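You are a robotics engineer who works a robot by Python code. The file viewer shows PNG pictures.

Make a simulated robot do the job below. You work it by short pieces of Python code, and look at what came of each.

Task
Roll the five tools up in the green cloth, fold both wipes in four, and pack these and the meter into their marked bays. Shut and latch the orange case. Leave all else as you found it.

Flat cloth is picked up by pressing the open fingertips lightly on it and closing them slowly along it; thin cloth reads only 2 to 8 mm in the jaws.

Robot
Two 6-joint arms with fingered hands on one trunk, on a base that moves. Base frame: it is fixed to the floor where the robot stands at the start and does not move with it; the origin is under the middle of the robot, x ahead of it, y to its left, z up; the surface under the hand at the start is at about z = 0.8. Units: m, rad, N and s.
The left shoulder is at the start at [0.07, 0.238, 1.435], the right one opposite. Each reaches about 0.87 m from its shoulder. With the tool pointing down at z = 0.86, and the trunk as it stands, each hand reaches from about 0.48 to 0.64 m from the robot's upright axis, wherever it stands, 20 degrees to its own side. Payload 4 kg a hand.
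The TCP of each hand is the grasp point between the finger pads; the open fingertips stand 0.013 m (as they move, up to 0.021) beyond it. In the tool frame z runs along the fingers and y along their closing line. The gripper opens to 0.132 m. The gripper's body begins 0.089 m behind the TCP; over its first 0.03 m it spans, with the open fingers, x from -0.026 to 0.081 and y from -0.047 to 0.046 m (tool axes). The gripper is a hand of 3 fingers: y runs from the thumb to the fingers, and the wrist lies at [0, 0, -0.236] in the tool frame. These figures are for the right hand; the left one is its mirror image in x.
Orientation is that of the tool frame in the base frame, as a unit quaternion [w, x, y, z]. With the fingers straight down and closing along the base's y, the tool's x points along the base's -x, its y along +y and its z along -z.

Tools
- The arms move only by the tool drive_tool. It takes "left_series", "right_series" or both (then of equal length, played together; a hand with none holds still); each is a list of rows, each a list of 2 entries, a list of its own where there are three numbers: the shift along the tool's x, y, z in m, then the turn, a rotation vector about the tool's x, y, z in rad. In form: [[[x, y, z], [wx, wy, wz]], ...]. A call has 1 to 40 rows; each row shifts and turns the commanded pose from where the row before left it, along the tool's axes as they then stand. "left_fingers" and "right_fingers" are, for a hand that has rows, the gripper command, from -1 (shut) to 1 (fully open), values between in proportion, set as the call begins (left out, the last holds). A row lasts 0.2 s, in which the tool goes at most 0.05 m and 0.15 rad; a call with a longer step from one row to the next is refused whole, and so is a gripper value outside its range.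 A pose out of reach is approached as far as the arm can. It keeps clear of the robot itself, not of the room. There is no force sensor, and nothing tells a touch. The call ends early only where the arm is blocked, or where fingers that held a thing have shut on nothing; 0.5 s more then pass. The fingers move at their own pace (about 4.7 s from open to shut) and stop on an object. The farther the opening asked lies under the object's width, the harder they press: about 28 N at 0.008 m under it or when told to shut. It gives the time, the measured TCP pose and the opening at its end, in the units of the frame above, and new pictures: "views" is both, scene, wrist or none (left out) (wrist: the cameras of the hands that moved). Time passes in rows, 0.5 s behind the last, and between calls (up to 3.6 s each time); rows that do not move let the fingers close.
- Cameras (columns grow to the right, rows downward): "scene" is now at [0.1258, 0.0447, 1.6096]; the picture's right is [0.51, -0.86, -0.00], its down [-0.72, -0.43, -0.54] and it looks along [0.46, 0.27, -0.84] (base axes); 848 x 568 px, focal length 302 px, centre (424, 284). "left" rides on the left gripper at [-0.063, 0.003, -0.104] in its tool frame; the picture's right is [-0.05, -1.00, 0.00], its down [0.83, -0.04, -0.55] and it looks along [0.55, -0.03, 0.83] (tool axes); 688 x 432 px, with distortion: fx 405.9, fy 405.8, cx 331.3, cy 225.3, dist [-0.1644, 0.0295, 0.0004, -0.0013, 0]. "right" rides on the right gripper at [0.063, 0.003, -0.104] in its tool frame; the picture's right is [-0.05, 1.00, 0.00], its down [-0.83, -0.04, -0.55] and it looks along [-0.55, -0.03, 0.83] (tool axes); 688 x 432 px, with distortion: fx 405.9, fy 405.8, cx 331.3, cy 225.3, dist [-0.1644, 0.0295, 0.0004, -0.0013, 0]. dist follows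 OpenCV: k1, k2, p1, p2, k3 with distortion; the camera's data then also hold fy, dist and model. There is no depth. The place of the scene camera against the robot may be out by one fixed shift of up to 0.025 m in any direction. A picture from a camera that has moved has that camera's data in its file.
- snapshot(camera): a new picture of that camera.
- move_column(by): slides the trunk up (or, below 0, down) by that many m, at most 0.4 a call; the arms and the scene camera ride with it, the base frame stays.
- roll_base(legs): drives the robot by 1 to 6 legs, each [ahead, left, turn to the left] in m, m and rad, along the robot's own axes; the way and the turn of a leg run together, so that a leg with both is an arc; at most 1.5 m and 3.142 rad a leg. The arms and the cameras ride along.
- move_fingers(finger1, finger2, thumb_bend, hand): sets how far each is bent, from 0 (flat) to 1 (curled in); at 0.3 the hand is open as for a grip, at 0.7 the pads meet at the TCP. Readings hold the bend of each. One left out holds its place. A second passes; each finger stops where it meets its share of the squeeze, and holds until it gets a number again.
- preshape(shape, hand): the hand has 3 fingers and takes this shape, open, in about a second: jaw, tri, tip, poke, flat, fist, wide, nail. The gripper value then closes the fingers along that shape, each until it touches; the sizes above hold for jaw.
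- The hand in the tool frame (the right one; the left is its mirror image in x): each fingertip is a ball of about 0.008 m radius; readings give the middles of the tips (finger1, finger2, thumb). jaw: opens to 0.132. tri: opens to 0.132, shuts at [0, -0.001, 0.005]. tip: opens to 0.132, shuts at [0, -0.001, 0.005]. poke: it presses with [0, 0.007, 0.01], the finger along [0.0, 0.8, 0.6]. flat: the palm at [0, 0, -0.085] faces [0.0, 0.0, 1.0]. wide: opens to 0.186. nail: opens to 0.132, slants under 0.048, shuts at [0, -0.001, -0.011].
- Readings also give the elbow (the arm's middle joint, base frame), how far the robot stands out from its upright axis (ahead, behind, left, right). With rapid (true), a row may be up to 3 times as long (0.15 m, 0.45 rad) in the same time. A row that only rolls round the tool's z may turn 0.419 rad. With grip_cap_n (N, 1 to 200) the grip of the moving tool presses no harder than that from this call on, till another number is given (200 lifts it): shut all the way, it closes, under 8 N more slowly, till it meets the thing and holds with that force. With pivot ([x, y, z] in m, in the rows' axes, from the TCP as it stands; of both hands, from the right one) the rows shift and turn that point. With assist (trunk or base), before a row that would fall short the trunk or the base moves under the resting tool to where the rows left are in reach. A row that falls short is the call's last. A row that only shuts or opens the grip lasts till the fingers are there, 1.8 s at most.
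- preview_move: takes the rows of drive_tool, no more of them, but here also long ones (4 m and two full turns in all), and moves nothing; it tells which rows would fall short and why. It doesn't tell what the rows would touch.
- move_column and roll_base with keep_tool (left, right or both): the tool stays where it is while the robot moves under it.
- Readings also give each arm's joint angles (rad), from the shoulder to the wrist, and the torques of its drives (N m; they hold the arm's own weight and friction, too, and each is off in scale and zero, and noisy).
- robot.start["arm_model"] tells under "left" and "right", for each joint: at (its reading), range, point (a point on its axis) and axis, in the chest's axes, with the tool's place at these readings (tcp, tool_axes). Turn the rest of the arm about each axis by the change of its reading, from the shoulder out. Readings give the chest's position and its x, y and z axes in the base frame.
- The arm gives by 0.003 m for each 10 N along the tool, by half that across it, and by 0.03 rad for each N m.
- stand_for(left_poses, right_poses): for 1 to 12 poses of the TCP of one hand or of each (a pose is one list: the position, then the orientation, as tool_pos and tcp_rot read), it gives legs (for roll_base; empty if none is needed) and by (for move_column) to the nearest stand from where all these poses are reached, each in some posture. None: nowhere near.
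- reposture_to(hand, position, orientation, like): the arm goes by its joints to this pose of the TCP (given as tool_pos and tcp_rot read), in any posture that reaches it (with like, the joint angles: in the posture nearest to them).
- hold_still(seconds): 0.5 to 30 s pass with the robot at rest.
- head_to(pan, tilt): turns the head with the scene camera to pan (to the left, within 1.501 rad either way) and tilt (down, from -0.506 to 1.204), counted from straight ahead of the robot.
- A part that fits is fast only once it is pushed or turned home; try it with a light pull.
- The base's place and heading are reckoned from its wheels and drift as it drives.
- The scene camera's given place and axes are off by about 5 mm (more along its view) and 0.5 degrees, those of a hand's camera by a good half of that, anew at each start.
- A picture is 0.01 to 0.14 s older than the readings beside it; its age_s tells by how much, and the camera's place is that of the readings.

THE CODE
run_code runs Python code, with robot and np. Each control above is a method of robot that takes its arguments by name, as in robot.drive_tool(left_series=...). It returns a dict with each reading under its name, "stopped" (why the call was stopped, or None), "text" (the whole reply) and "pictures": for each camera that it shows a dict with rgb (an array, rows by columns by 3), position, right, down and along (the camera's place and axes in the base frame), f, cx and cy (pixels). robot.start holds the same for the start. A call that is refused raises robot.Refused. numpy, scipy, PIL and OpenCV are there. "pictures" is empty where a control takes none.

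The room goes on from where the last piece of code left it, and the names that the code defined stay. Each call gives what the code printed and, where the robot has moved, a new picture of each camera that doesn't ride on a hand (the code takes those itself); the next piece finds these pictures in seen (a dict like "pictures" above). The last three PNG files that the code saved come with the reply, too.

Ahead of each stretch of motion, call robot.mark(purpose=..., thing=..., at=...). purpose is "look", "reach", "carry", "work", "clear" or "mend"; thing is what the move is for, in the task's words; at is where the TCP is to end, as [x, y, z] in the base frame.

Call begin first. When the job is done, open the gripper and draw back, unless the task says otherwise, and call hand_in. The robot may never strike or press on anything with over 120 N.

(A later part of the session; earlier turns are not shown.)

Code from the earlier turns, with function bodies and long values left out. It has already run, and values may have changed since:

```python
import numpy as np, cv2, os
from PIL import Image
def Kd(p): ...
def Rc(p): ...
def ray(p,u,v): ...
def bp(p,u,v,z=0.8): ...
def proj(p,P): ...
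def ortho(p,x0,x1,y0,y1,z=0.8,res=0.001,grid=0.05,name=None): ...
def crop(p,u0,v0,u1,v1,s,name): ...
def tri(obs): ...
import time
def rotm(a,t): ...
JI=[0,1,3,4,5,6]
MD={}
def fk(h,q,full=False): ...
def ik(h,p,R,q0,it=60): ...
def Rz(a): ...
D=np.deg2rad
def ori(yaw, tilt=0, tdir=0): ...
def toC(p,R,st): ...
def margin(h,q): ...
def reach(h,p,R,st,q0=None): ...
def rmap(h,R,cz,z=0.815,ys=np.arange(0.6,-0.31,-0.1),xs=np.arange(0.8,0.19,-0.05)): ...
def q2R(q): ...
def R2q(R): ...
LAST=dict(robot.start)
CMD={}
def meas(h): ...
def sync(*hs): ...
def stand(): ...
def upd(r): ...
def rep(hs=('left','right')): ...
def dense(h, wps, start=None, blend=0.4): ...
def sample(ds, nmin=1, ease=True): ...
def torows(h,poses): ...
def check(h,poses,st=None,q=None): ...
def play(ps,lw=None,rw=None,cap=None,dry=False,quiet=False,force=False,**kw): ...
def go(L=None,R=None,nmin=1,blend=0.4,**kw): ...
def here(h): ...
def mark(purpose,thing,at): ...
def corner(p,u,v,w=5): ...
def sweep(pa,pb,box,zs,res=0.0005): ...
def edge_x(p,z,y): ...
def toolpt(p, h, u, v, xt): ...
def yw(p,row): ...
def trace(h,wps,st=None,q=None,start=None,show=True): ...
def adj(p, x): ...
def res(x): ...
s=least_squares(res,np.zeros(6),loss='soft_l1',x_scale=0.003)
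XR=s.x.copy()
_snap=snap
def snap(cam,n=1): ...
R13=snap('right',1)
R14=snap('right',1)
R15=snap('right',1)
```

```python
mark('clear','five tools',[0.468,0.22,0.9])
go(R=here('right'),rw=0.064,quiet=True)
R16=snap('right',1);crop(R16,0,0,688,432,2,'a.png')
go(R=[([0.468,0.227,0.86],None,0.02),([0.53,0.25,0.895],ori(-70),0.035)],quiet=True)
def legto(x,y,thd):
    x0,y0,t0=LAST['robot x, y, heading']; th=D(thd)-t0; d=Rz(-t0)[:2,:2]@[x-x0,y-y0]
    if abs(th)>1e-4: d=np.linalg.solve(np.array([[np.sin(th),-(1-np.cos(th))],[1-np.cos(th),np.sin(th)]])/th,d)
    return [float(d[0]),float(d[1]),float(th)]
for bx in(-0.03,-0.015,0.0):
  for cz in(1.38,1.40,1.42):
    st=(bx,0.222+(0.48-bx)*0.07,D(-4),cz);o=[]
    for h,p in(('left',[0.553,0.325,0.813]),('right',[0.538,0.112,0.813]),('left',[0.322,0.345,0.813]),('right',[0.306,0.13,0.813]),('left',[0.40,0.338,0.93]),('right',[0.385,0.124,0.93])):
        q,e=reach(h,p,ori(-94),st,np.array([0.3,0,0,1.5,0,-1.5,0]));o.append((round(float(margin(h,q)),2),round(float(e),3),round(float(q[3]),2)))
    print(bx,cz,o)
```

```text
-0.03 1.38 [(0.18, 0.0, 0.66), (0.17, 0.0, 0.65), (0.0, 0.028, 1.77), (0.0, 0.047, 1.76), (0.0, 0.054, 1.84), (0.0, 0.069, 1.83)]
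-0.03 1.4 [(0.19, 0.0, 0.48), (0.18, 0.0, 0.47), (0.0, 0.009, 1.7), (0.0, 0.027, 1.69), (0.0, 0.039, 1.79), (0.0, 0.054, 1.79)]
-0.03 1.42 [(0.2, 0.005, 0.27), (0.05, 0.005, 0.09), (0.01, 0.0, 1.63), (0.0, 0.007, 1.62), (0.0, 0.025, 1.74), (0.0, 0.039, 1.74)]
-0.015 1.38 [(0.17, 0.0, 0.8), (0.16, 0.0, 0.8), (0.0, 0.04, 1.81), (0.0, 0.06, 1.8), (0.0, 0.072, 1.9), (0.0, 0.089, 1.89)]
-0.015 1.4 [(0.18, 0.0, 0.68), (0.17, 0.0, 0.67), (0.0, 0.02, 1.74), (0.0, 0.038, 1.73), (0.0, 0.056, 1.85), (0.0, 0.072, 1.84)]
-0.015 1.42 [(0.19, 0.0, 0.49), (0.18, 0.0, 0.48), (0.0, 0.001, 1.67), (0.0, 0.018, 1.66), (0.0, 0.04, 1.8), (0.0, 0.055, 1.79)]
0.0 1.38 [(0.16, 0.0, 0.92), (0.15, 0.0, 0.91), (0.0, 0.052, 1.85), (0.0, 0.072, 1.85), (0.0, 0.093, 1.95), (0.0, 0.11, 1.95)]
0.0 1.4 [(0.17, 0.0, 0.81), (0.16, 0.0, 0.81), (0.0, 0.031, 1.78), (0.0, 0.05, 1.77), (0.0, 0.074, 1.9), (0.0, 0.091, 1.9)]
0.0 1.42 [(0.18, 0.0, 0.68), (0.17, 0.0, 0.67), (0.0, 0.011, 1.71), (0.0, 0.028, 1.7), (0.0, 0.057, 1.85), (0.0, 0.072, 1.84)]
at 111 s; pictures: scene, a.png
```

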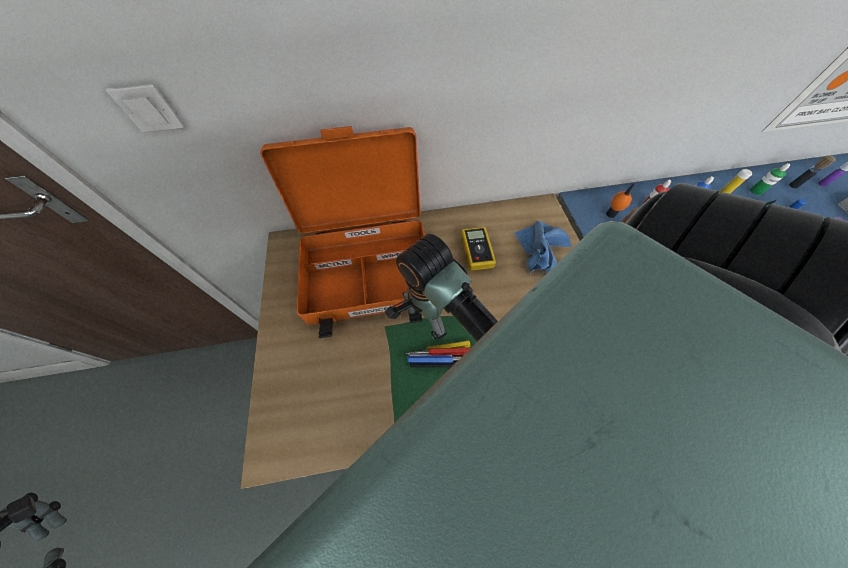

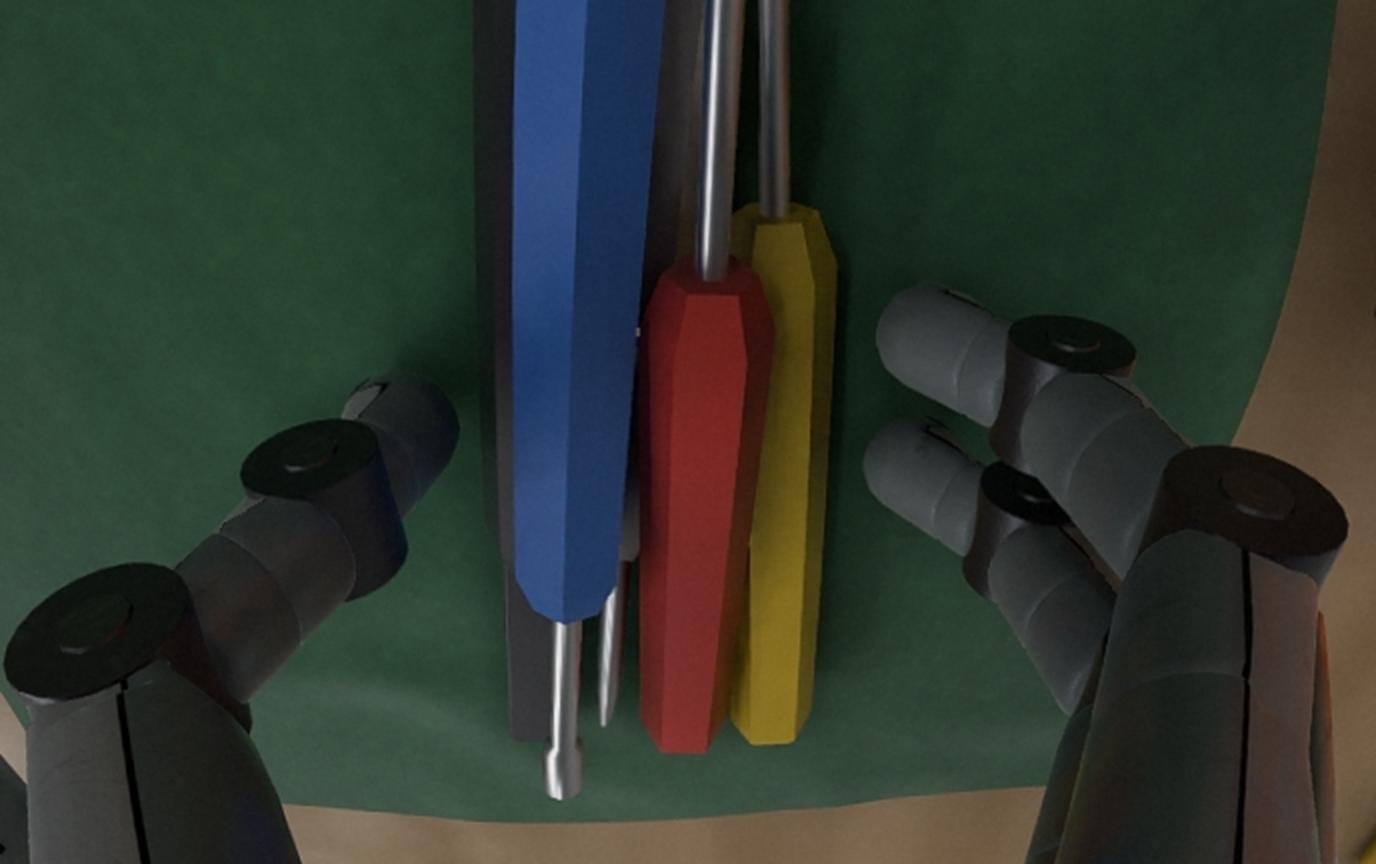

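```python
S4=snap('scene',6);crop(S4,380,315,490,390,12,'a.png')
for y,tl in((0.107,0),(0.10,0),(0.107,4),(0.10,15),(0.06,30),(0.05,40)):
  print('y',y,'tilt',tl)
  for cz in(1.3,1.36,1.40,1.44,1.48):
    o=''
    for x in np.arange(0.26,0.68,0.02):
        q,e=reach('right',[x,-y,0.813],ori(-90,tl,90),(0,0,0,cz),np.array([0.3,0,0,1.5,0,-1.5,0]))
        o+=' %.2f'%x if e<1e-3 and margin('right',q)>0.015 and q[3]>0.35 else '  -  '
    print(cz,o)
```

```text
y 0.107 tilt 0
1.3   -    -    -    -    -    -    -    -    -    -    -   0.48 0.50 0.52 0.54 0.56 0.58 0.60 0.62  -    -  
1.36   -    -    -    -    -    -    -    -    -   0.44 0.46 0.48 0.50 0.52 0.54 0.56 0.58 0.60  -    -    -  
1.4   -    -    -    -    -    -    -   0.40 0.42 0.44 0.46 0.48 0.50 0.52 0.54 0.56 0.58  -    -    -    -  
1.44   -    -    -    -   0.34 0.36 0.38 0.40 0.42 0.44 0.46 0.48 0.50 0.52 0.54  -    -    -    -    -    -  
1.48   -   0.28 0.30 0.32 0.34 0.36 0.38 0.40 0.42 0.44 0.46 0.48 0.50  -    -    -    -    -    -    -    -  
y 0.1 tilt 0
1.3   -    -    -    -    -    -    -    -    -    -    -    -   0.50 0.52 0.54 0.56 0.58 0.60 0.62  -    -  
1.36   -    -    -    -    -    -    -    -    -   0.44 0.46 0.48 0.50 0.52 0.54 0.56 0.58 0.60  -    -    -  
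1.4   -    -    -    -    -    -    -   0.40 0.42 0.44 0.46 0.48 0.50 0.52 0.54 0.56 0.58  -    -    -    -  
1.44   -    -    -    -    -   0.36 0.38 0.40 0.42 0.44 0.46 0.48 0.50 0.52 0.54  -    -    -    -    -    -  
1.48   -    -   0.30 0.32 0.34 0.36 0.38 0.40 0.42 0.44 0.46 0.48 0.50  -    -    -    -    -    -    -    -  
y 0.107 tilt 4
1.3   -    -    -    -    -    -    -    -    -   0.44 0.46 0.48 0.50 0.52 0.54 0.56 0.58 0.60 0.62 0.64  -  
1.36   -    -    -    -    -    -    -   0.40 0.42 0.44 0.46 0.48 0.50 0.52 0.54 0.56 0.58 0.60  -    -    -  
1.4   -    -    -    -    -   0.36 0.38 0.40 0.42 0.44 0.46 0.48 0.50 0.52 0.54 0.56 0.58  -    -    -    -  
1.44   -    -   0.30 0.32 0.34 0.36 0.38 0.40 0.42 0.44 0.46 0.48 0.50 0.52 0.54  -    -    -    -    -    -  
1.48  0.26 0.28 0.30 0.32 0.34 0.36 0.38 0.40 0.42 0.44 0.46 0.48 0.50 0.52  -    -    -    -    -    -    -  
y 0.1 tilt 15
1.3   -    -    -    -    -   0.36 0.38 0.40 0.42 0.44 0.46 0.48 0.50 0.52 0.54 0.56 0.58 0.60 0.62 0.64  -  
1.36   -   0.28 0.30 0.32 0.34 0.36 0.38 0.40 0.42 0.44 0.46 0.48 0.50 0.52 0.54 0.56 0.58 0.60  -    -    -  
1.4  0.26 0.28 0.30 0.32 0.34 0.36 0.38 0.40 0.42 0.44 0.46 0.48 0.50 0.52 0.54 0.56 0.58  -    -    -    -  
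1.44  0.26 0.28 0.30 0.32 0.34 0.36 0.38 0.40 0.42 0.44 0.46 0.48 0.50 0.52 0.54  -    -    -    -    -    -  
1.48  0.26 0.28 0.30 0.32 0.34 0.36 0.38 0.40 0.42 0.44 0.46 0.48 0.50 0.52  -    -    -    -    -    -    -  
y 0.06 tilt 30
1.3  0.26 0.28 0.30 0.32 0.34 0.36 0.38 0.40 0.42 0.44 0.46 0.48 0.50 0.52 0.54 0.56 0.58 0.60 0.62  -    -  
1.36  0.26 0.28 0.30 0.32 0.34 0.36 0.38 0.40 0.42 0.44 0.46 0.48 0.50 0.52 0.54 0.56 0.58 0.60  -    -    -  
1.4  0.26 0.28 0.30 0.32 0.34 0.36 0.38 0.40 0.42 0.44 0.46 0.48 0.50 0.52 0.54 0.56  -    -    -    -    -  
1.44  0.26 0.28 0.30 0.32 0.34 0.36 0.38 0.40 0.42 0.44 0.46 0.48 0.50 0.52 0.54  -    -    -    -    -    -  
1.48  0.26 0.28 0.30 0.32 0.34 0.36 0.38 0.40 0.42 0.44 0.46 0.48 0.50  -    -    -    -    -    -    -    -  
y 0.05 tilt 40
1.3  0.26 0.28 0.30 0.32 0.34 0.36 0.38 0.40 0.42 0.44 0.46 0.48 0.50 0.52 0.54 0.56 0.58 0.60 0.62  -    -  
1.36  0.26 0.28 0.30 0.32 0.34 0.36 0.38 0.40 0.42 0.44 0.46 0.48 0.50 0.52 0.54 0.56 0.58  -    -    -    -  
1.4  0.26 0.28 0.30 0.32 0.34 0.36 0.38 0.40 0.42 0.44 0.46 0.48 0.50 0.52 0.54  -    -    -    -    -    -  
1.44  0.26 0.28 0.30 0.32 0.34 0.36 0.38 0.40 0.42 0.44 0.46 0.48 0.50 0.52  -    -    -    -    -    -    -  
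1.48  0.26 0.28 0.30 0.32 0.34 0.36 0.38 0.40 0.42 0.44 0.46  -    -    -    -    -    -    -    -    -    -
at 111 s; pictures: a.png
```

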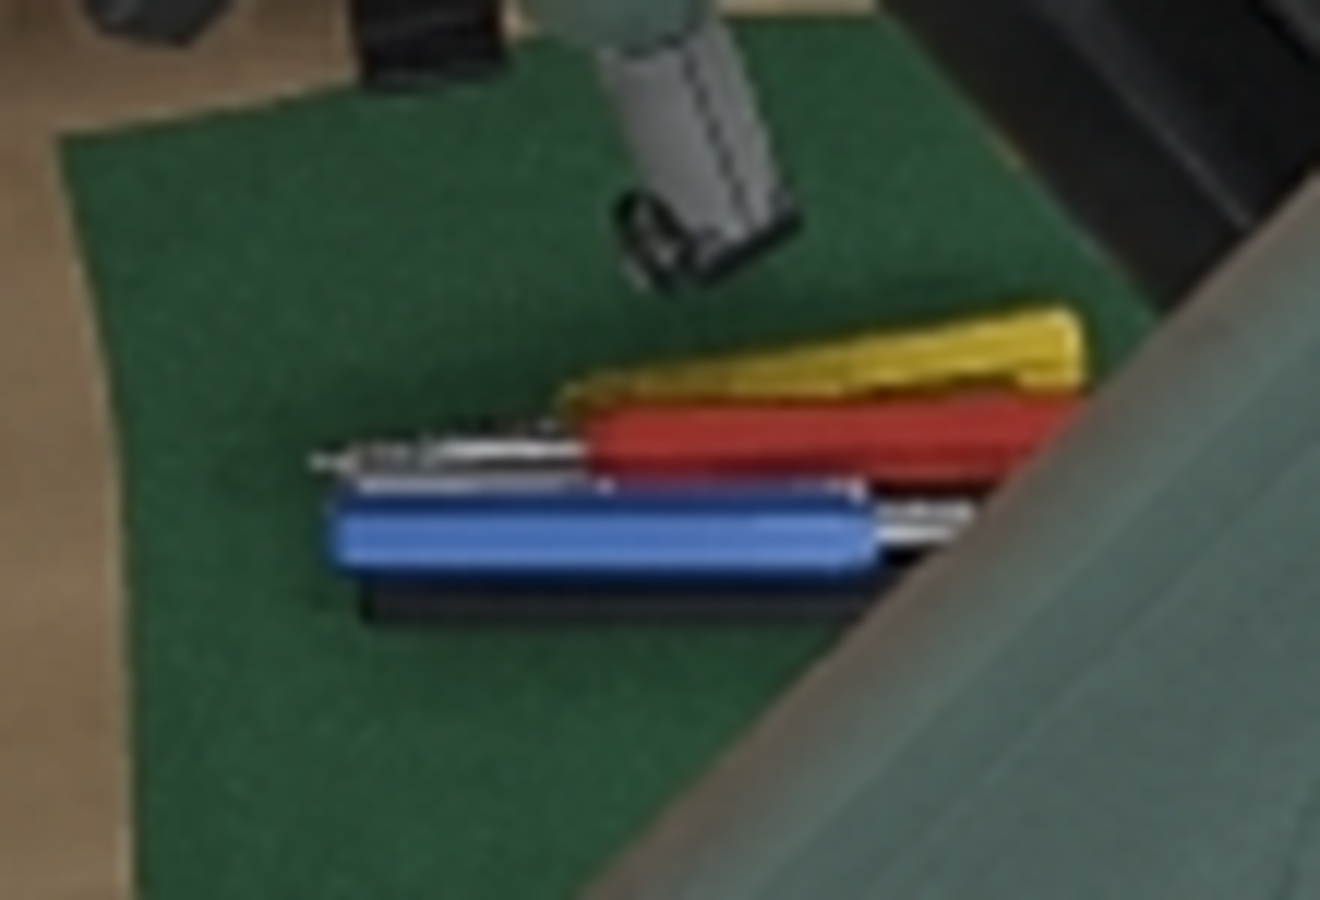

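```python
mark('reach','green cloth',[0.55,0.22,0.87])
upd(robot.preshape(shape='jaw',hand='left'))
upd(robot.roll_base(legs=[legto(-0.025,0.262,-4)]));sync();rep()
upd(robot.head_to(pan=0.0,tilt=1.1))
S5=snap('scene',6)
ortho(S5,0.22,0.70,-0.05,0.55,z=0.803,res=0.0005,grid=0.02,name='a.png')
```

```text
t 114.5 stopped None base [-0.026, 0.2588, -0.073] cz 1.3805
left [0.4233 0.6524 0.96  ] err mm [0. 0. 0.] rot [0. 0. 0.] w 0.1318 bend [0.3, 0.3, 0.3] 
   tips [[-0.0118, 0.074, 0.005], [0.0117, 0.0734, 0.0056], [0.0, -0.0749, 0.0038]] 
   q [0.04, 0.745, 0.0, 1.831, 0.766, -1.808, 0.178] tq [5.67, 12.38, -0.85, 4.27, 0.0, 0.01, -0.04]
right [ 2.808e-01 -3.000e-04  8.951e-01] err mm [0. 0. 0.] rot [0. 0. 0.] w 0.0637 bend [0.51, 0.51, 0.5] 
   tips [[0.0117, 0.0398, 0.0047], [-0.0119, 0.0398, 0.0052], [0.0004, -0.0402, 0.0044]] 
   q [-0.274, 0.026, 0.0, 2.154, 0.033, -1.88, 0.195] tq [5.91, 0.9, -0.07, 5.08, 0.14, -0.02, 0.01]
at 116 s; pictures: scene, a.png
```

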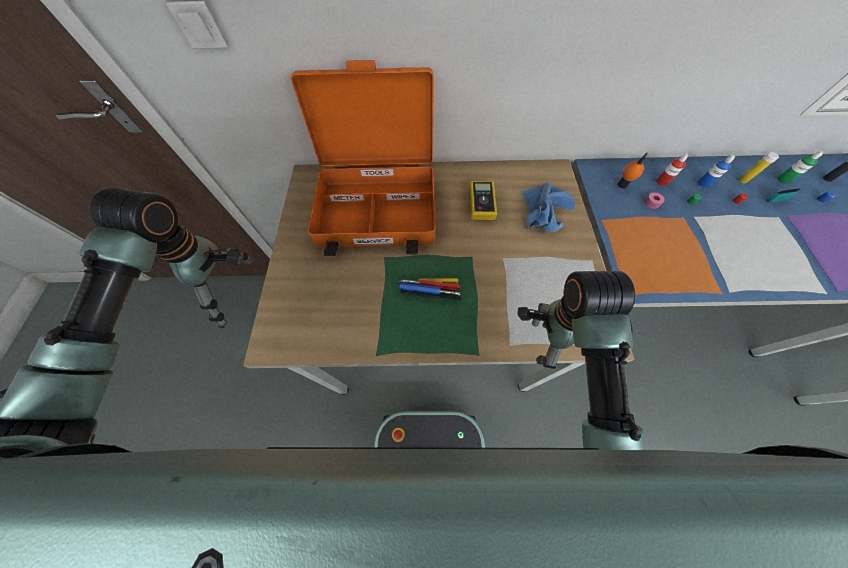

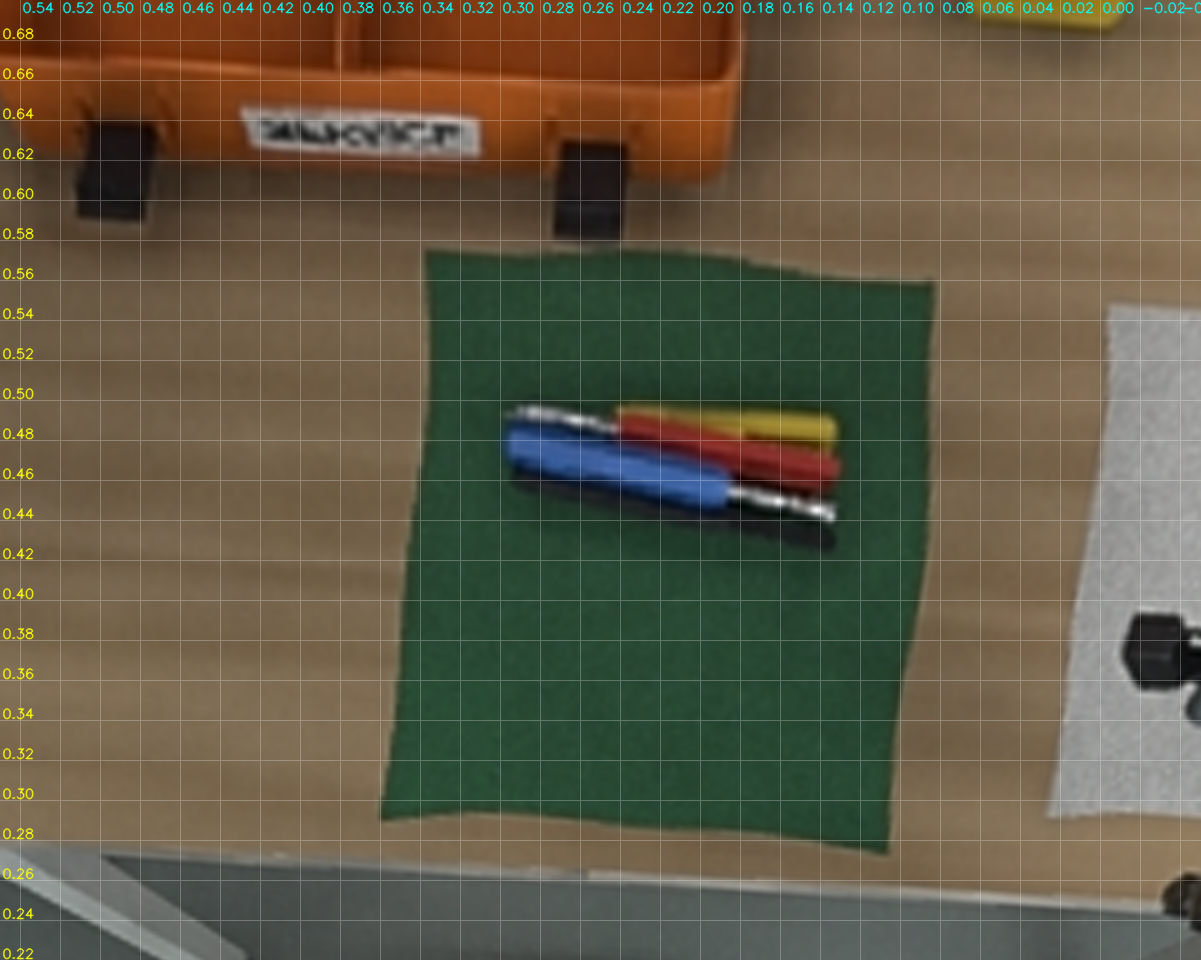

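```python
go(L=[([0.50,0.42,0.90],ori(-94),0.025),([0.547,0.327,0.85],None,0.015)],R=[([0.47,0.08,0.885],ori(-94),0.025),([0.534,0.117,0.85],None,0.015)],lw=0.034,rw=0.034)
L16=snap('left',2);R17=snap('right',2)
def both(pl,pr,name):
    Image.fromarray(np.concatenate([pl['rgb'],pr['rgb']],1)).resize((2064,648),Image.LANCZOS).save(name)
both(L16,R17,'a.png')
a=ortho(L16,0.42,0.62,0.26,0.42,z=0.8015,res=0.00025,grid=0.02);b=ortho(R17,0.42,0.62,0.02,0.18,z=0.8015,res=0.00025,grid=0.02)
Image.fromarray(np.concatenate([a,b],1)).save('b.png')
```

```text
left 19 rows; margin, ik err, q (np.float64(0.07), np.float64(0.0), array([ 0.54, -0.25,  0.  ,  0.96, -0.22, -1.52,  0.15]))
right 19 rows; margin, ik err, q (np.float64(0.122), np.float64(0.0002), array([ 0.55, -0.25,  0.  ,  0.94, -0.22, -1.52,  0.15]))
t 118.5 stopped None base [-0.026, 0.2588, -0.073] cz 1.3805
left [0.473  0.5043 0.9213] err mm [-74.  177.3  71.3] rot [ 0.2  0.2 -0.1] w 0.0339 bend [0.6, 0.6, 0.6] 
   tips [[-0.0116, 0.0256, 0.0048], [0.0117, 0.024, 0.0049], [-0.0005, -0.0254, 0.0043]] 
   q [0.23, 0.122, 0.0, 1.695, 0.124, -1.925, 0.014] tq [7.78, 2.49, -0.88, 6.07, 0.04, 0.16, -0.04]
right [0.3832 0.0434 0.8897] err mm [-150.8  -73.6   39.7] rot [ 0.2 -0.  -4.5] w 0.0336 bend [0.6, 0.6, 0.59] 
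   tips [[0.0118, 0.0256, 0.006], [-0.0119, 0.0253, 0.0052], [0.0004, -0.0257, 0.0034]] 
   q [0.03, -0.178, 0.0, 1.833, -0.182, -1.855, 0.031] tq [11.54, -1.12, 0.21, 5.13, 0.07, 0.04, -0.03]
at 119 s; pictures: scene, b.png
```

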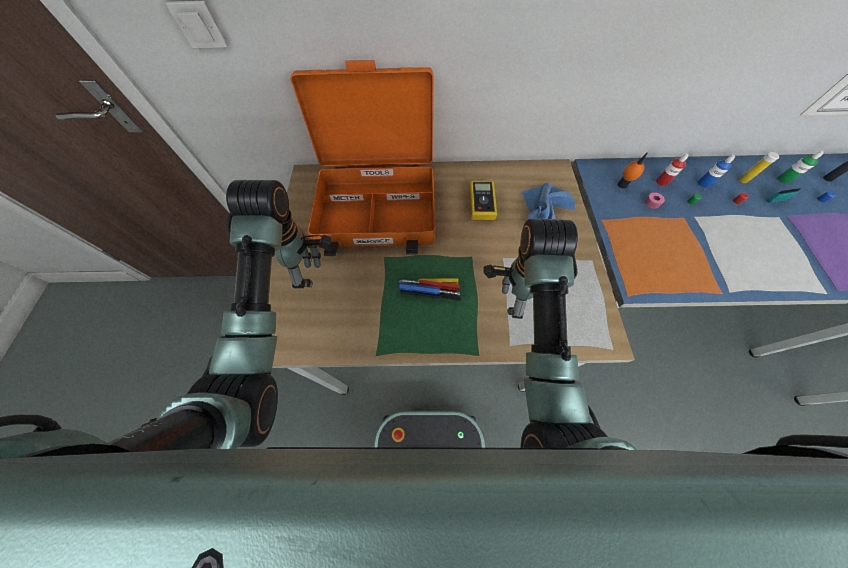

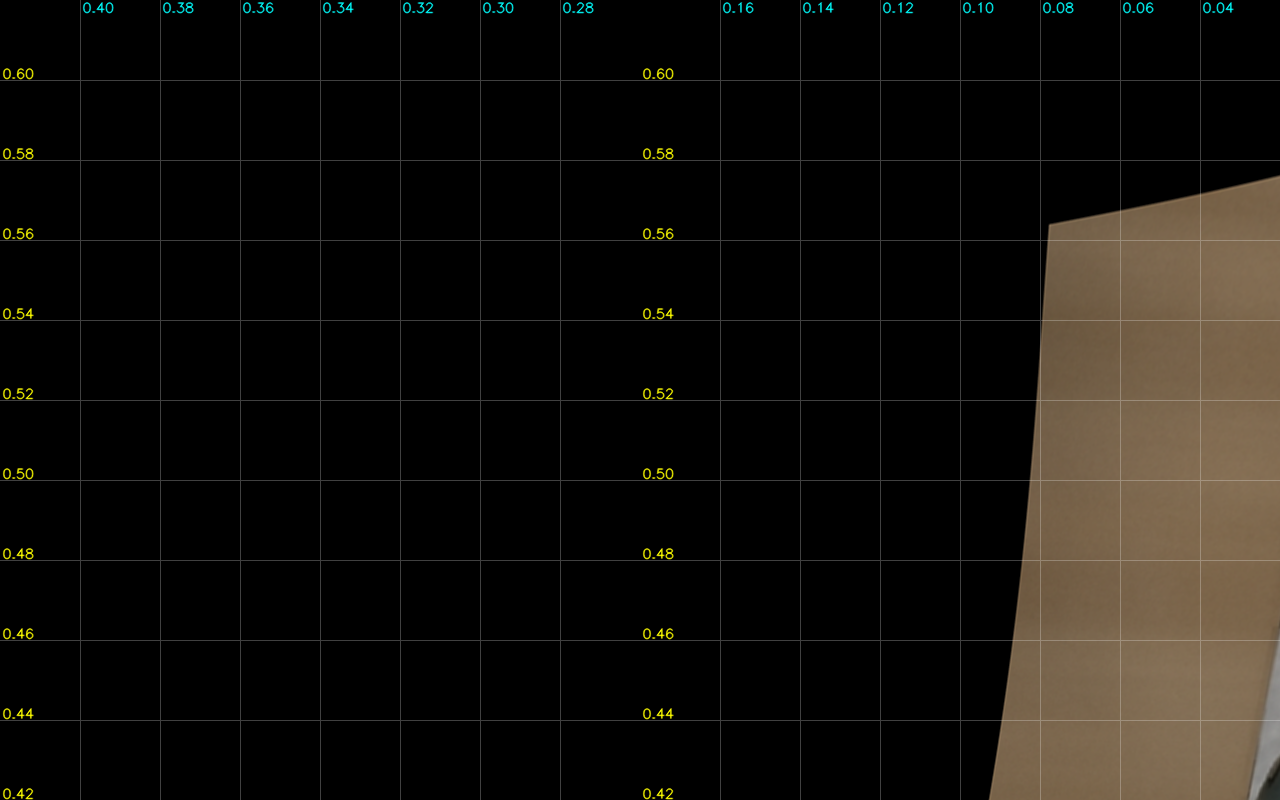

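```python
r=robot.preview_move(left_series=[[[0,0,0],[0,0,0]]]);print(r['text'])
print(LAST['text'])
```

```text
every row is in reach
left fingertips at the last pose, as now bent (base frame): [[0.497, 0.49, 0.917], [0.498, 0.514, 0.917], [0.447, 0.506, 0.918]]
time_s: 118.5
left_tool_pos: [0.473, 0.5043, 0.9213]
left_tcp_rot: [-0.002, 0.732, 0.681, 0.0]
left_width: 0.0339
left_shape: jaw
left_bend: [0.6, 0.6, 0.6]
left_fingertips: [[-0.0116, 0.0256, 0.0048], [0.0117, 0.024, 0.0049], [-0.0005, -0.0254, 0.0043]]
left_joint angles: [0.23, 0.122, 0.0, 1.695, 0.124, -1.925, 0.014]
left_joint torques: [7.78, 2.49, -0.88, 6.07, 0.04, 0.16, -0.04]
left_elbow: [0.166, 0.526, 1.078]
right_tool_pos: [0.3832, 0.0434, 0.8897]
right_tcp_rot: [-0.001, 0.758, 0.653, 0.001]
right_width: 0.0336
right_shape: jaw
right_bend: [0.6, 0.6, 0.59]
right_fingertips: [[0.0118, 0.0256, 0.006], [-0.0119, 0.0253, 0.0052], [0.0004, -0.0257, 0.0034]]
right_joint angles: [0.03, -0.178, 0.0, 1.833, -0.182, -1.855, 0.031]
right_joint torques: [11.54, -1.12, 0.21, 5.13, 0.07, 0.04, -0.03]
right_elbow: [0.071, 0.074, 1.066]
right hand out of reach, approached as far as the arm can: row 7 (row 7: the arm would meet the robot's body; short by 0.019 m and 0.017 rad)
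left joints allow a turn about the tool's z of: [2.967, -2.967]
right joints allow a turn about the tool's z of: [2.967, -2.967]
trunk travel left (down, up): [-0.826, 0.114]
robot x, y, heading: [-0.026, 0.2588, -0.073]
stands out: [0.54, 0.27, 0.33, 0.3]
chest position: [-0.0218, 0.2623, 1.3805]
chest axes: [[0.9975, -0.0702, -0.002], [0.0702, 0.9975, -0.0004], [0.002, 0.0003, 1.0]]
head pan, tilt: [0.0, 1.101]
at 119 s; pictures: scene
```

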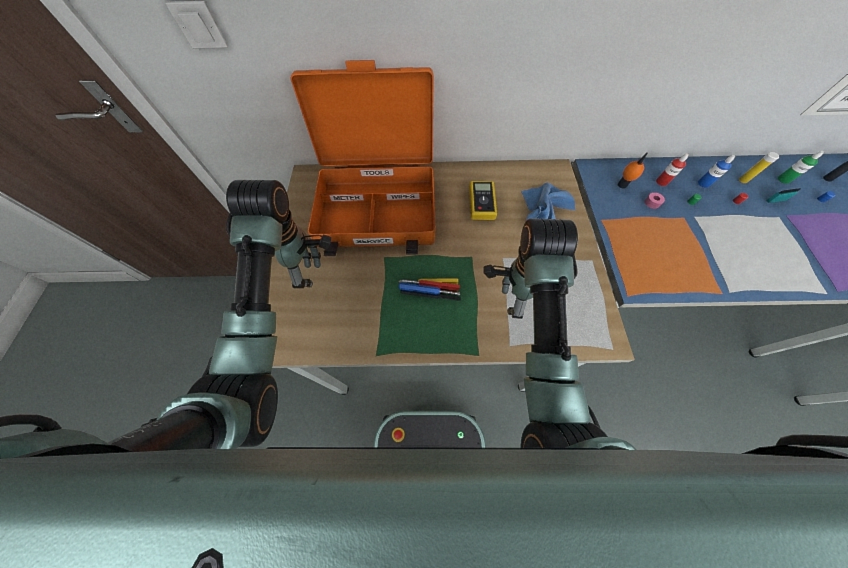

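```python
sync()
import re
def relpose(x,y,z,R):
    st=stand(); Rb=Rz(st[2]); return np.array([st[0],st[1],0])+Rb@[x,y,z],Rb@R
def pv(h,poses):
    return robot.preview_move(**{h+'_series':torows(h,poses)})['text']
t0=time.time()
print(pv('right',[relpose(0.56,-0.24,0.85,ori(-90)),relpose(0.56,-0.105,0.813,ori(-90))]))
print(pv('right',[relpose(0.46,-0.24,0.85,ori(-90)),relpose(0.46,-0.0,0.813,ori(-90))]))
print(time.time()-t0)
```

```text
every row is in reach
right fingertips at the last pose, as now bent (base frame): [[0.556, 0.126, 0.808], [0.554, 0.103, 0.808], [0.504, 0.118, 0.809]]
right hand would fall short: row 2 (row 2: the arm would meet the robot's body; short by 0.178 m and 0.0 rad; no clear posture reaches the last pose from here; it does with the base 0.0 m ahead and 0.2 to the left; with assist the robot looks for a place from which the rows are in reach)
right fingertips at the last pose, as now bent (base frame): [[0.464, 0.239, 0.808], [0.462, 0.215, 0.808], [0.412, 0.231, 0.809]]
0.21763062477111816
at 119 s; pictures: scene
```

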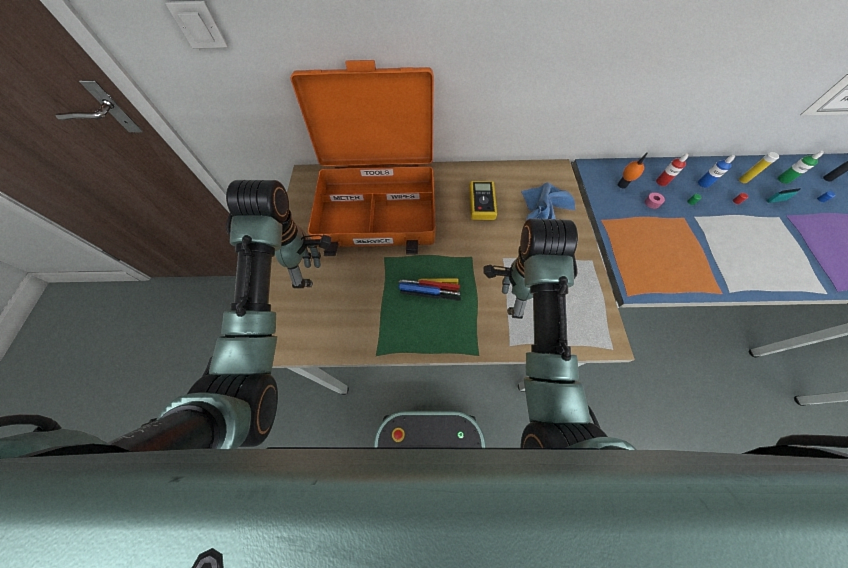

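```python
def inlim(x,z,R=ori(-90)):
    lo,hi=-0.26,0.02
    if 'every row' not in pv('right',[relpose(0.45,-0.26,0.87,R),relpose(x,lo,z,R)]): return None
    for i in range(6):
        m=(lo+hi)/2
        if 'every row' in pv('right',[relpose(0.45,-0.26,0.87,R),relpose(x,-0.26,z,R),relpose(x,m,z,R)]): lo=m
        else: hi=m
    return lo
QL=[]
for dz in(0.06,0.0,-0.06):
    o=''
    for x in(0.34,0.42,0.48,0.52,0.55,0.58,0.61):
        y=inlim(x,0.813+dz)
        if y is None: o+='  x%.2f: -'%x; continue
        q,e=reach('right',*relpose(x,y,0.813+dz,ori(-90)),stand(),np.array([0.3,0,0,1.5,0,-1.5,0]));QL.append(q)
        o+='  x%.2f: %.3f (q %.2f %.2f %.2f)'%(x,y,q[0],q[1],q[3])
    print('as if cz',round(1.38-dz,2),o)
```

```text
as if cz 1.32   x0.34: -0.203 (q -0.23 -0.17 2.03)  x0.42: -0.186 (q 0.03 -0.19 1.78)  x0.48: -0.177 (q 0.21 -0.17 1.54)  x0.52: -0.164 (q 0.35 -0.18 1.36)  x0.55: -0.138 (q 0.46 -0.22 1.17)  x0.58: -0.098 (q 0.61 -0.27 0.92)  x0.61: -0.033 (q 1.01 -0.33 0.19)
as if cz 1.38   x0.34: -0.190 (q -0.24 -0.18 1.85)  x0.42: -0.177 (q 0.02 -0.18 1.59)  x0.48: -0.164 (q 0.22 -0.18 1.35)  x0.52: -0.151 (q 0.36 -0.18 1.14)  x0.55: -0.116 (q 0.51 -0.23 0.91)  x0.58: -0.041 (q 0.90 -0.31 0.19)  x0.61: -0.146 (q 0.90 -0.14 0.24)
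as if cz 1.44   x0.34: -0.181 (q -0.21 -0.17 1.63)  x0.42: -0.164 (q 0.05 -0.18 1.36)  x0.48: -0.155 (q 0.26 -0.17 1.09)  x0.52: -0.120 (q 0.45 -0.21 0.79)  x0.55: -0.081 (q 0.79 -0.25 0.19)  x0.58: -  x0.61: -
at 119 s; pictures: scene
```

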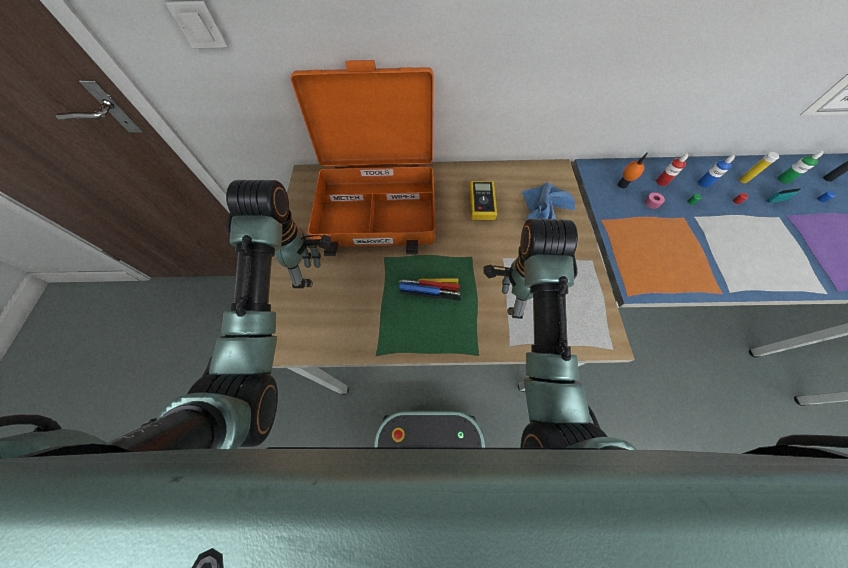

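```python
def q2lim(q1): return np.interp(q1,[-1,0.36,0.46,0.51,0.61,0.9,1.05],[-0.17,-0.175,-0.215,-0.232,-0.265,-0.31,-0.33])
def margin(h,q):
    r=MD[h]['rng'][JI]; return min(np.min(np.minimum(q[JI]-r[:,0],r[:,1]-q[JI])),q[1]-q2lim(q[0]))
def play(ps,lw=None,rw=None,cap=None,dry=False,quiet=False,force=False,**kw):
    a={h+'_series':torows(h,ps[h]) for h in ps}
    t=robot.preview_move(**a)['text']; ok='every row is in reach' in t
    if dry or not ok:
        for h in ps: print(h,len(ps[h]),'rows; margin, ik err, q',check(h,ps[h]))
        print(t[:600])
    if dry: return ok
    if not ok and not force: raise RuntimeError('not reachable')
    for h,w in(('left',lw),('right',rw)):
        if w is not None: a[h+'_fingers']=float(np.clip(w/0.066-1,-1,1))
    if cap: a['grip_cap_n']=cap
    r=upd(robot.drive_tool(**a,**kw))
    for h in ps: CMD[h]=(np.array(ps[h][-1][0]),ps[h][-1][1])
    bad=r['stopped'] or 'out of reach' in r['text']
    if not quiet or bad: rep(list(ps))
    if bad: print([l for l in r['text'].split('\n') if 'reach' in l or 'stopped' in l]); sync(*ps); raise RuntimeError('stopped')
    return r
def lean(h,inw,fwd=0,yaw=-94,head=-4):
    # hand leaning inward (about its closing line) and forward (about the lateral axis)
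    sg=1 if h=='right' else -1
    a=np.array([np.sin(D(head)),-np.cos(D(head)),0])
    return rotm(a,D(fwd))@ori(yaw,inw,head+90*sg)
mark('reach','green cloth',[0.547,0.33,0.813])
go(L=[([0.54,0.42,0.885],lean('left',3),0.04),([0.549,0.331,0.84],lean('left',4),0.03)],R=[([0.51,0.045,0.875],lean('right',3),0.04),([0.534,0.112,0.84],lean('right',4),0.03)])
L16=snap('left',2);R17=snap('right',2)
both(L16,R17,'a.png')
a=ortho(L16,0.42,0.62,0.26,0.42,z=0.8015,res=0.00025,grid=0.02);b=ortho(R17,0.42,0.62,0.02,0.18,z=0.8015,res=0.00025,grid=0.02)
Image.fromarray(np.concatenate([a,b],1)).save('b.png')
```

```text
t 120.6 stopped None base [-0.026, 0.2588, -0.073] cz 1.3805
left [0.5494 0.3309 0.8404] err mm [ 0.4 -0.1  0.4] rot [0.2 0.1 0.3] w 0.0339 bend [0.6, 0.6, 0.6] 
   tips [[-0.0116, 0.0256, 0.0048], [0.0119, 0.0251, 0.0054], [-0.0005, -0.0254, 0.0043]] 
   q [0.532, -0.216, 0.0, 0.967, -0.122, -1.501, 0.126] tq [9.86, -5.64, -0.9, 6.31, 0.13, 0.08, 0.0]
right [0.5347 0.111  0.8398] err mm [ 0.7 -1.  -0.2] rot [-0.3  0.2 -0.3] w 0.0336 bend [0.6, 0.6, 0.59] 
   tips [[0.0118, 0.0256, 0.006], [-0.0119, 0.0253, 0.0052], [0.0004, -0.0257, 0.0034]] 
   q [0.538, -0.213, 0.0, 0.958, -0.117, -1.501, 0.122] tq [20.96, -2.58, 0.17, 5.38, 0.17, -0.07, -0.08]
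at 121 s; pictures: scene, b.png
```

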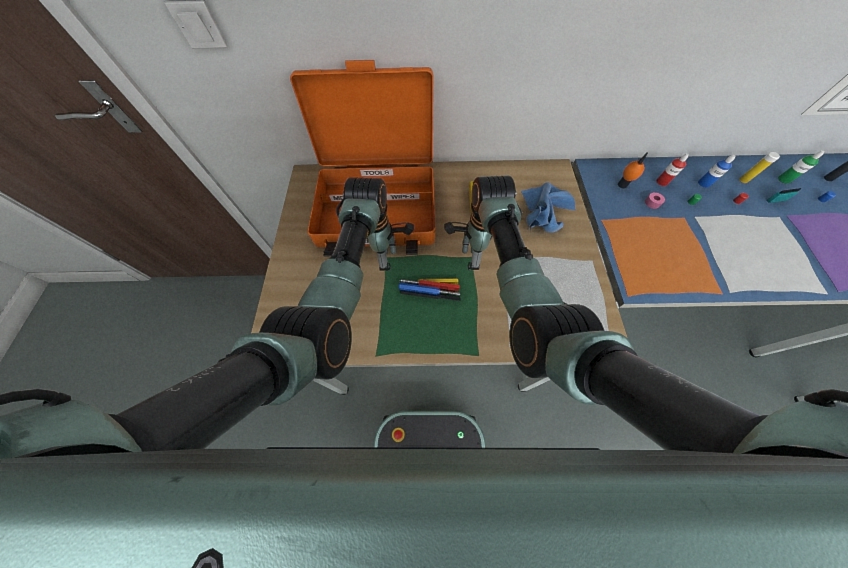

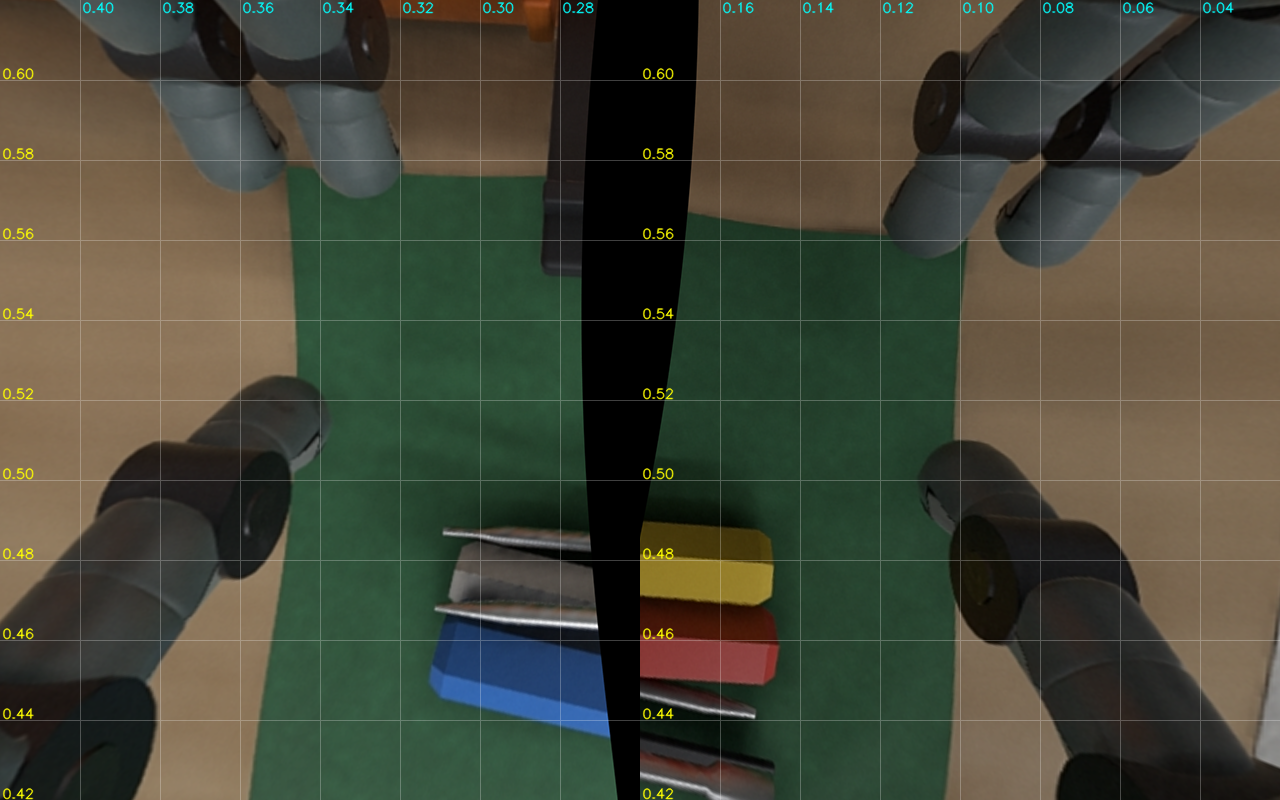

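```python
upd(robot.move_column(by=0.022,keep_tool='both'));sync()
u=np.array([np.cos(D(-4)),np.sin(D(-4)),0]); v=np.array([-u[1],u[0],0]); Z=np.array([0,0,1.])
PL=np.array([0.546,0.333,0.8122]);PR=np.array([0.5305,0.114,0.8122])
go(L=[(PL+0.012*Z,lean('left',0),0.012),(PL,None,0.005)],R=[(PR+0.012*Z,lean('right',0),0.012),(PR,None,0.005)])
go(L=[(PL-0.018*u,lean('left',1),0.003)],R=[(PR-0.018*u,lean('right',1),0.003)],lw=0,rw=0,cap=22)
L17=snap('left',1);R18=snap('right',1);both(L17,R18,'a.png')
```

```text
t 123.2 stopped None base [-0.0261, 0.2588, -0.073] cz 1.4022
left [0.5462 0.3322 0.8148] err mm [ 0.2 -0.8  2.6] rot [-0.4 -0.1 -0.2] w 0.0342 bend [0.6, 0.6, 0.6] 
   tips [[-0.0116, 0.0256, 0.0048], [0.0119, 0.0251, 0.0054], [-0.0005, -0.0254, 0.0043]] 
   q [0.588, -0.22, 0.0, 0.717, -0.18, -1.316, 0.166] tq [9.21, -4.06, -0.87, 4.31, 0.24, 0.59, 0.03]
right [0.5304 0.1141 0.8144] err mm [-0.1  0.1  2.2] rot [ 0.3 -0.3  0.2] w 0.0339 bend [0.6, 0.6, 0.59] 
   tips [[0.0118, 0.0256, 0.006], [-0.0119, 0.0253, 0.0052], [0.0004, -0.0257, 0.0034]] 
   q [0.586, -0.223, 0.0, 0.717, -0.185, -1.312, 0.168] tq [20.73, -1.91, -0.11, 3.88, 0.14, 0.13, 0.02]
t 125.1 stopped None base [-0.026, 0.2588, -0.073] cz 1.4022
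left [0.5302 0.3332 0.8151] err mm [ 2.2 -1.1  2.9] rot [-0.1 -0.3 -0.1] w 0.0 bend [0.7, 0.7, 0.7] 
   tips [[-0.0121, 0.0063, 0.006], [0.0121, 0.007, 0.0052], [-0.0006, -0.0071, 0.0039]] 
   q [0.499, -0.227, 0.0, 0.86, -0.185, -1.367, 0.145] tq [7.65, -4.6, -0.82, 4.25, 0.09, 0.21, -0.04]
right [0.5162 0.1151 0.8154] err mm [ 3.7 -0.2  3.2] rot [-0.  -0.5  0.2] w 0.0 bend [0.71, 0.71, 0.7] 
   tips [[0.0114, 0.005, 0.0066], [-0.0123, 0.0039, 0.0058], [-0.0002, -0.0097, 0.0054]] 
   q [0.504, -0.229, 0.0, 0.853, -0.188, -1.363, 0.145] tq [16.63, -1.94, 0.07, 3.33, 0.12, -0.21, -0.06]
at 125 s; pictures: scene
```

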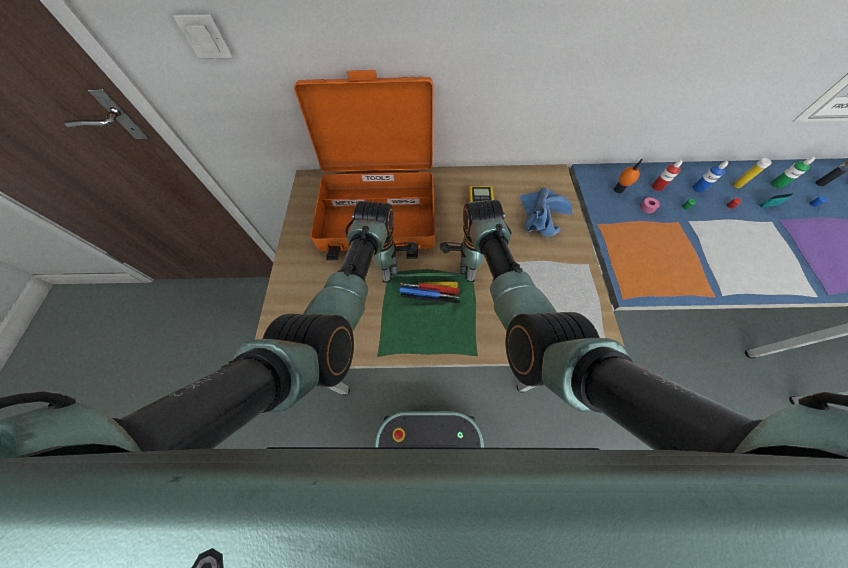

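```python
def both(pl,pr,name):
    Image.fromarray(np.concatenate([pl['rgb'],pr['rgb']],1)).resize((1720,540),Image.LANCZOS).save(name)
both(L17,R18,'a.png')
```

```text
at 125 s; pictures: a.png
```

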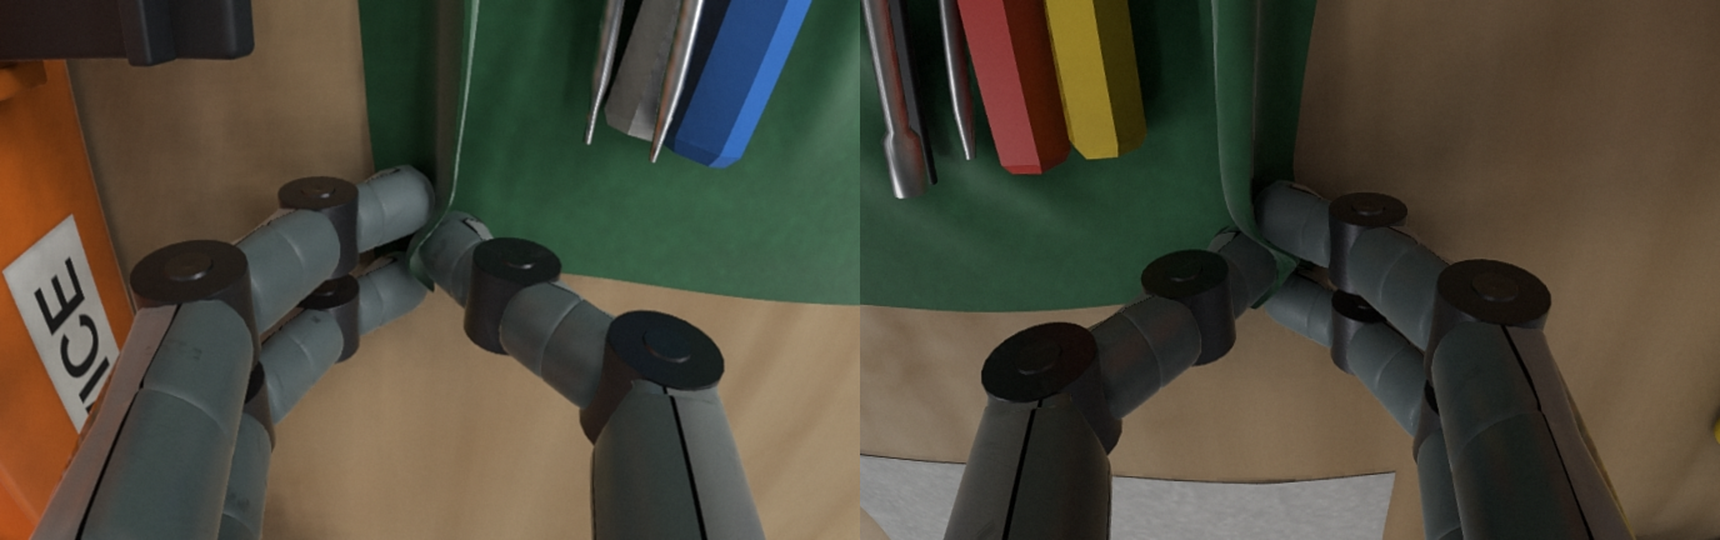

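```python
mark('work','green cloth',[0.47,0.337,0.842])
A=CMD['left'][0].copy();B=CMD['right'][0].copy();A[2]=B[2]=0
path=[(-0.003,0.826,3,0),(-0.016,0.841,9,8),(-0.038,0.846,18,22),(-0.058,0.841,25,35)]
Lw=[(A+d*u+z*Z,lean('left',i,f),0.008) for d,z,i,f in path];Rw=[(B+d*u+z*Z,lean('right',i,f),0.008) for d,z,i,f in path]
go(L=Lw,R=Rw)
L18=snap('left',1);R19=snap('right',1);both(L18,R19,'a.png')
S6=snap('scene',4);crop(S6,360,230,500,370,9,'b.png')
```

```text
left 11 rows; margin, ik err, q (np.float64(-0.031), np.float64(0.0001), array([-0.14, -0.07,  0.  ,  1.6 ,  0.48, -0.92, -0.36]))
right 11 rows; margin, ik err, q (np.float64(-0.045), np.float64(0.0), array([-0.14, -0.09,  0.  ,  1.59,  0.47, -0.93, -0.36]))
left hand would fall short: row 2, 3, 4, 5, 6, 7, 8, 9, 10, 11 (row 2: the arm would meet the robot's body; short by 0.008 m and 0.017 rad; another posture of the arm reaches the last pose; with assist the robot looks for a place from which the rows are in reach)
right hand would fall short: row 2, 3, 4, 5, 6, 7, 8, 9, 10, 11 (row 2: the arm would meet the robot's body; short by 0.008 m and 0.017 rad; another posture of the arm reaches the last pose; with assist the robot looks for a place from which the rows are in reach)
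left fingertips at the last pose, as now bent (base frame): [[0.474, 0.
Traceback (most recent call last):
  File "code53", line 6, in <module>
    go(L=Lw,R=Rw)
    ~~^^^^^^^^^^^
  File "code7", line 81, in go
    return play(sample(ds,nmin),**kw)
  File "code50", line 12, in play
    if not ok and not force: raise RuntimeError('not reachable')
                             ^^^^^^^^^^^^^^^^^^^^^^^^^^^^^^^^^^^
RuntimeError: not reachable
at 125 s; pictures: scene
```

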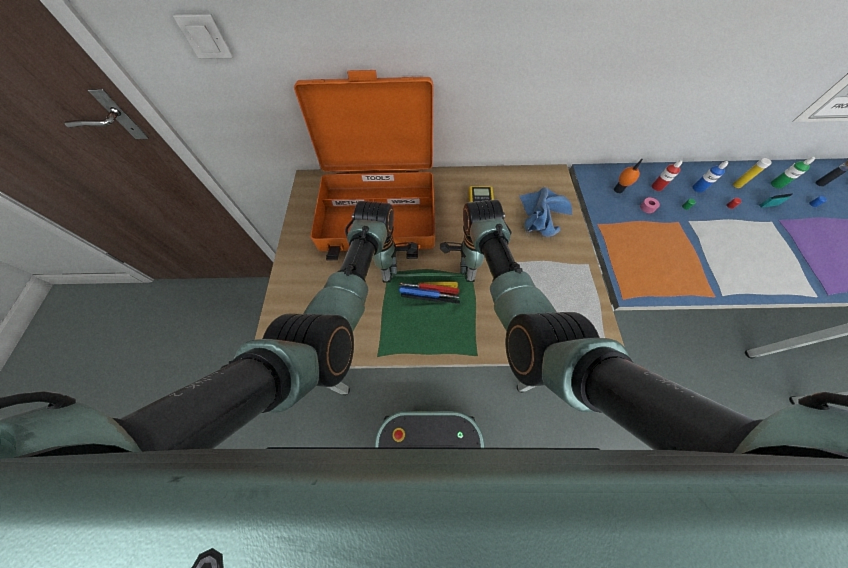

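```python
path=[(-0.002,0.827,8,0),(-0.016,0.841,16,6),(-0.038,0.846,21,21),(-0.058,0.841,22,40)]
Lw=[(A+d*u+z*Z,lean('left',i,f),0.008) for d,z,i,f in path];Rw=[(B+d*u+z*Z,lean('right',i,f),0.008) for d,z,i,f in path]
go(L=Lw,R=Rw)
L18=snap('left',1);R19=snap('right',1);both(L18,R19,'a.png')
S6=snap('scene',4);crop(S6,360,230,500,370,9,'b.png')
```

```text
t 128.1 stopped None base [-0.026, 0.2588, -0.073] cz 1.4021
left [0.4716 0.3377 0.8415] err mm [ 1.4 -0.6  0.5] rot [-0.3 -0.1 -0.2] w 0.0 bend [0.71, 0.72, 0.7] 
   tips [[-0.0117, 0.0049, 0.0061], [0.0116, 0.0027, 0.0054], [-0.0006, -0.0071, 0.0039]] 
   q [-0.19, -0.112, 0.0, 1.616, 0.45, -0.808, -0.41] tq [2.98, -1.35, -0.88, 6.47, 0.07, 0.92, -0.04]
right [0.4579 0.1189 0.8421] err mm [ 3.2 -0.4  1.1] rot [ 0.  -0.5 -0. ] w 0.0 bend [0.72, 0.72, 0.7] 
   tips [[0.012, 0.0033, 0.0054], [-0.0117, 0.0036, 0.0054], [0.0002, -0.0079, 0.0047]] 
   q [-0.188, -0.12, 0.0, 1.616, 0.435, -0.803, -0.408] tq [7.13, -0.87, 0.09, 6.23, -0.01, 0.58, -0.03]
at 128 s; pictures: scene, a.png, b.png
```

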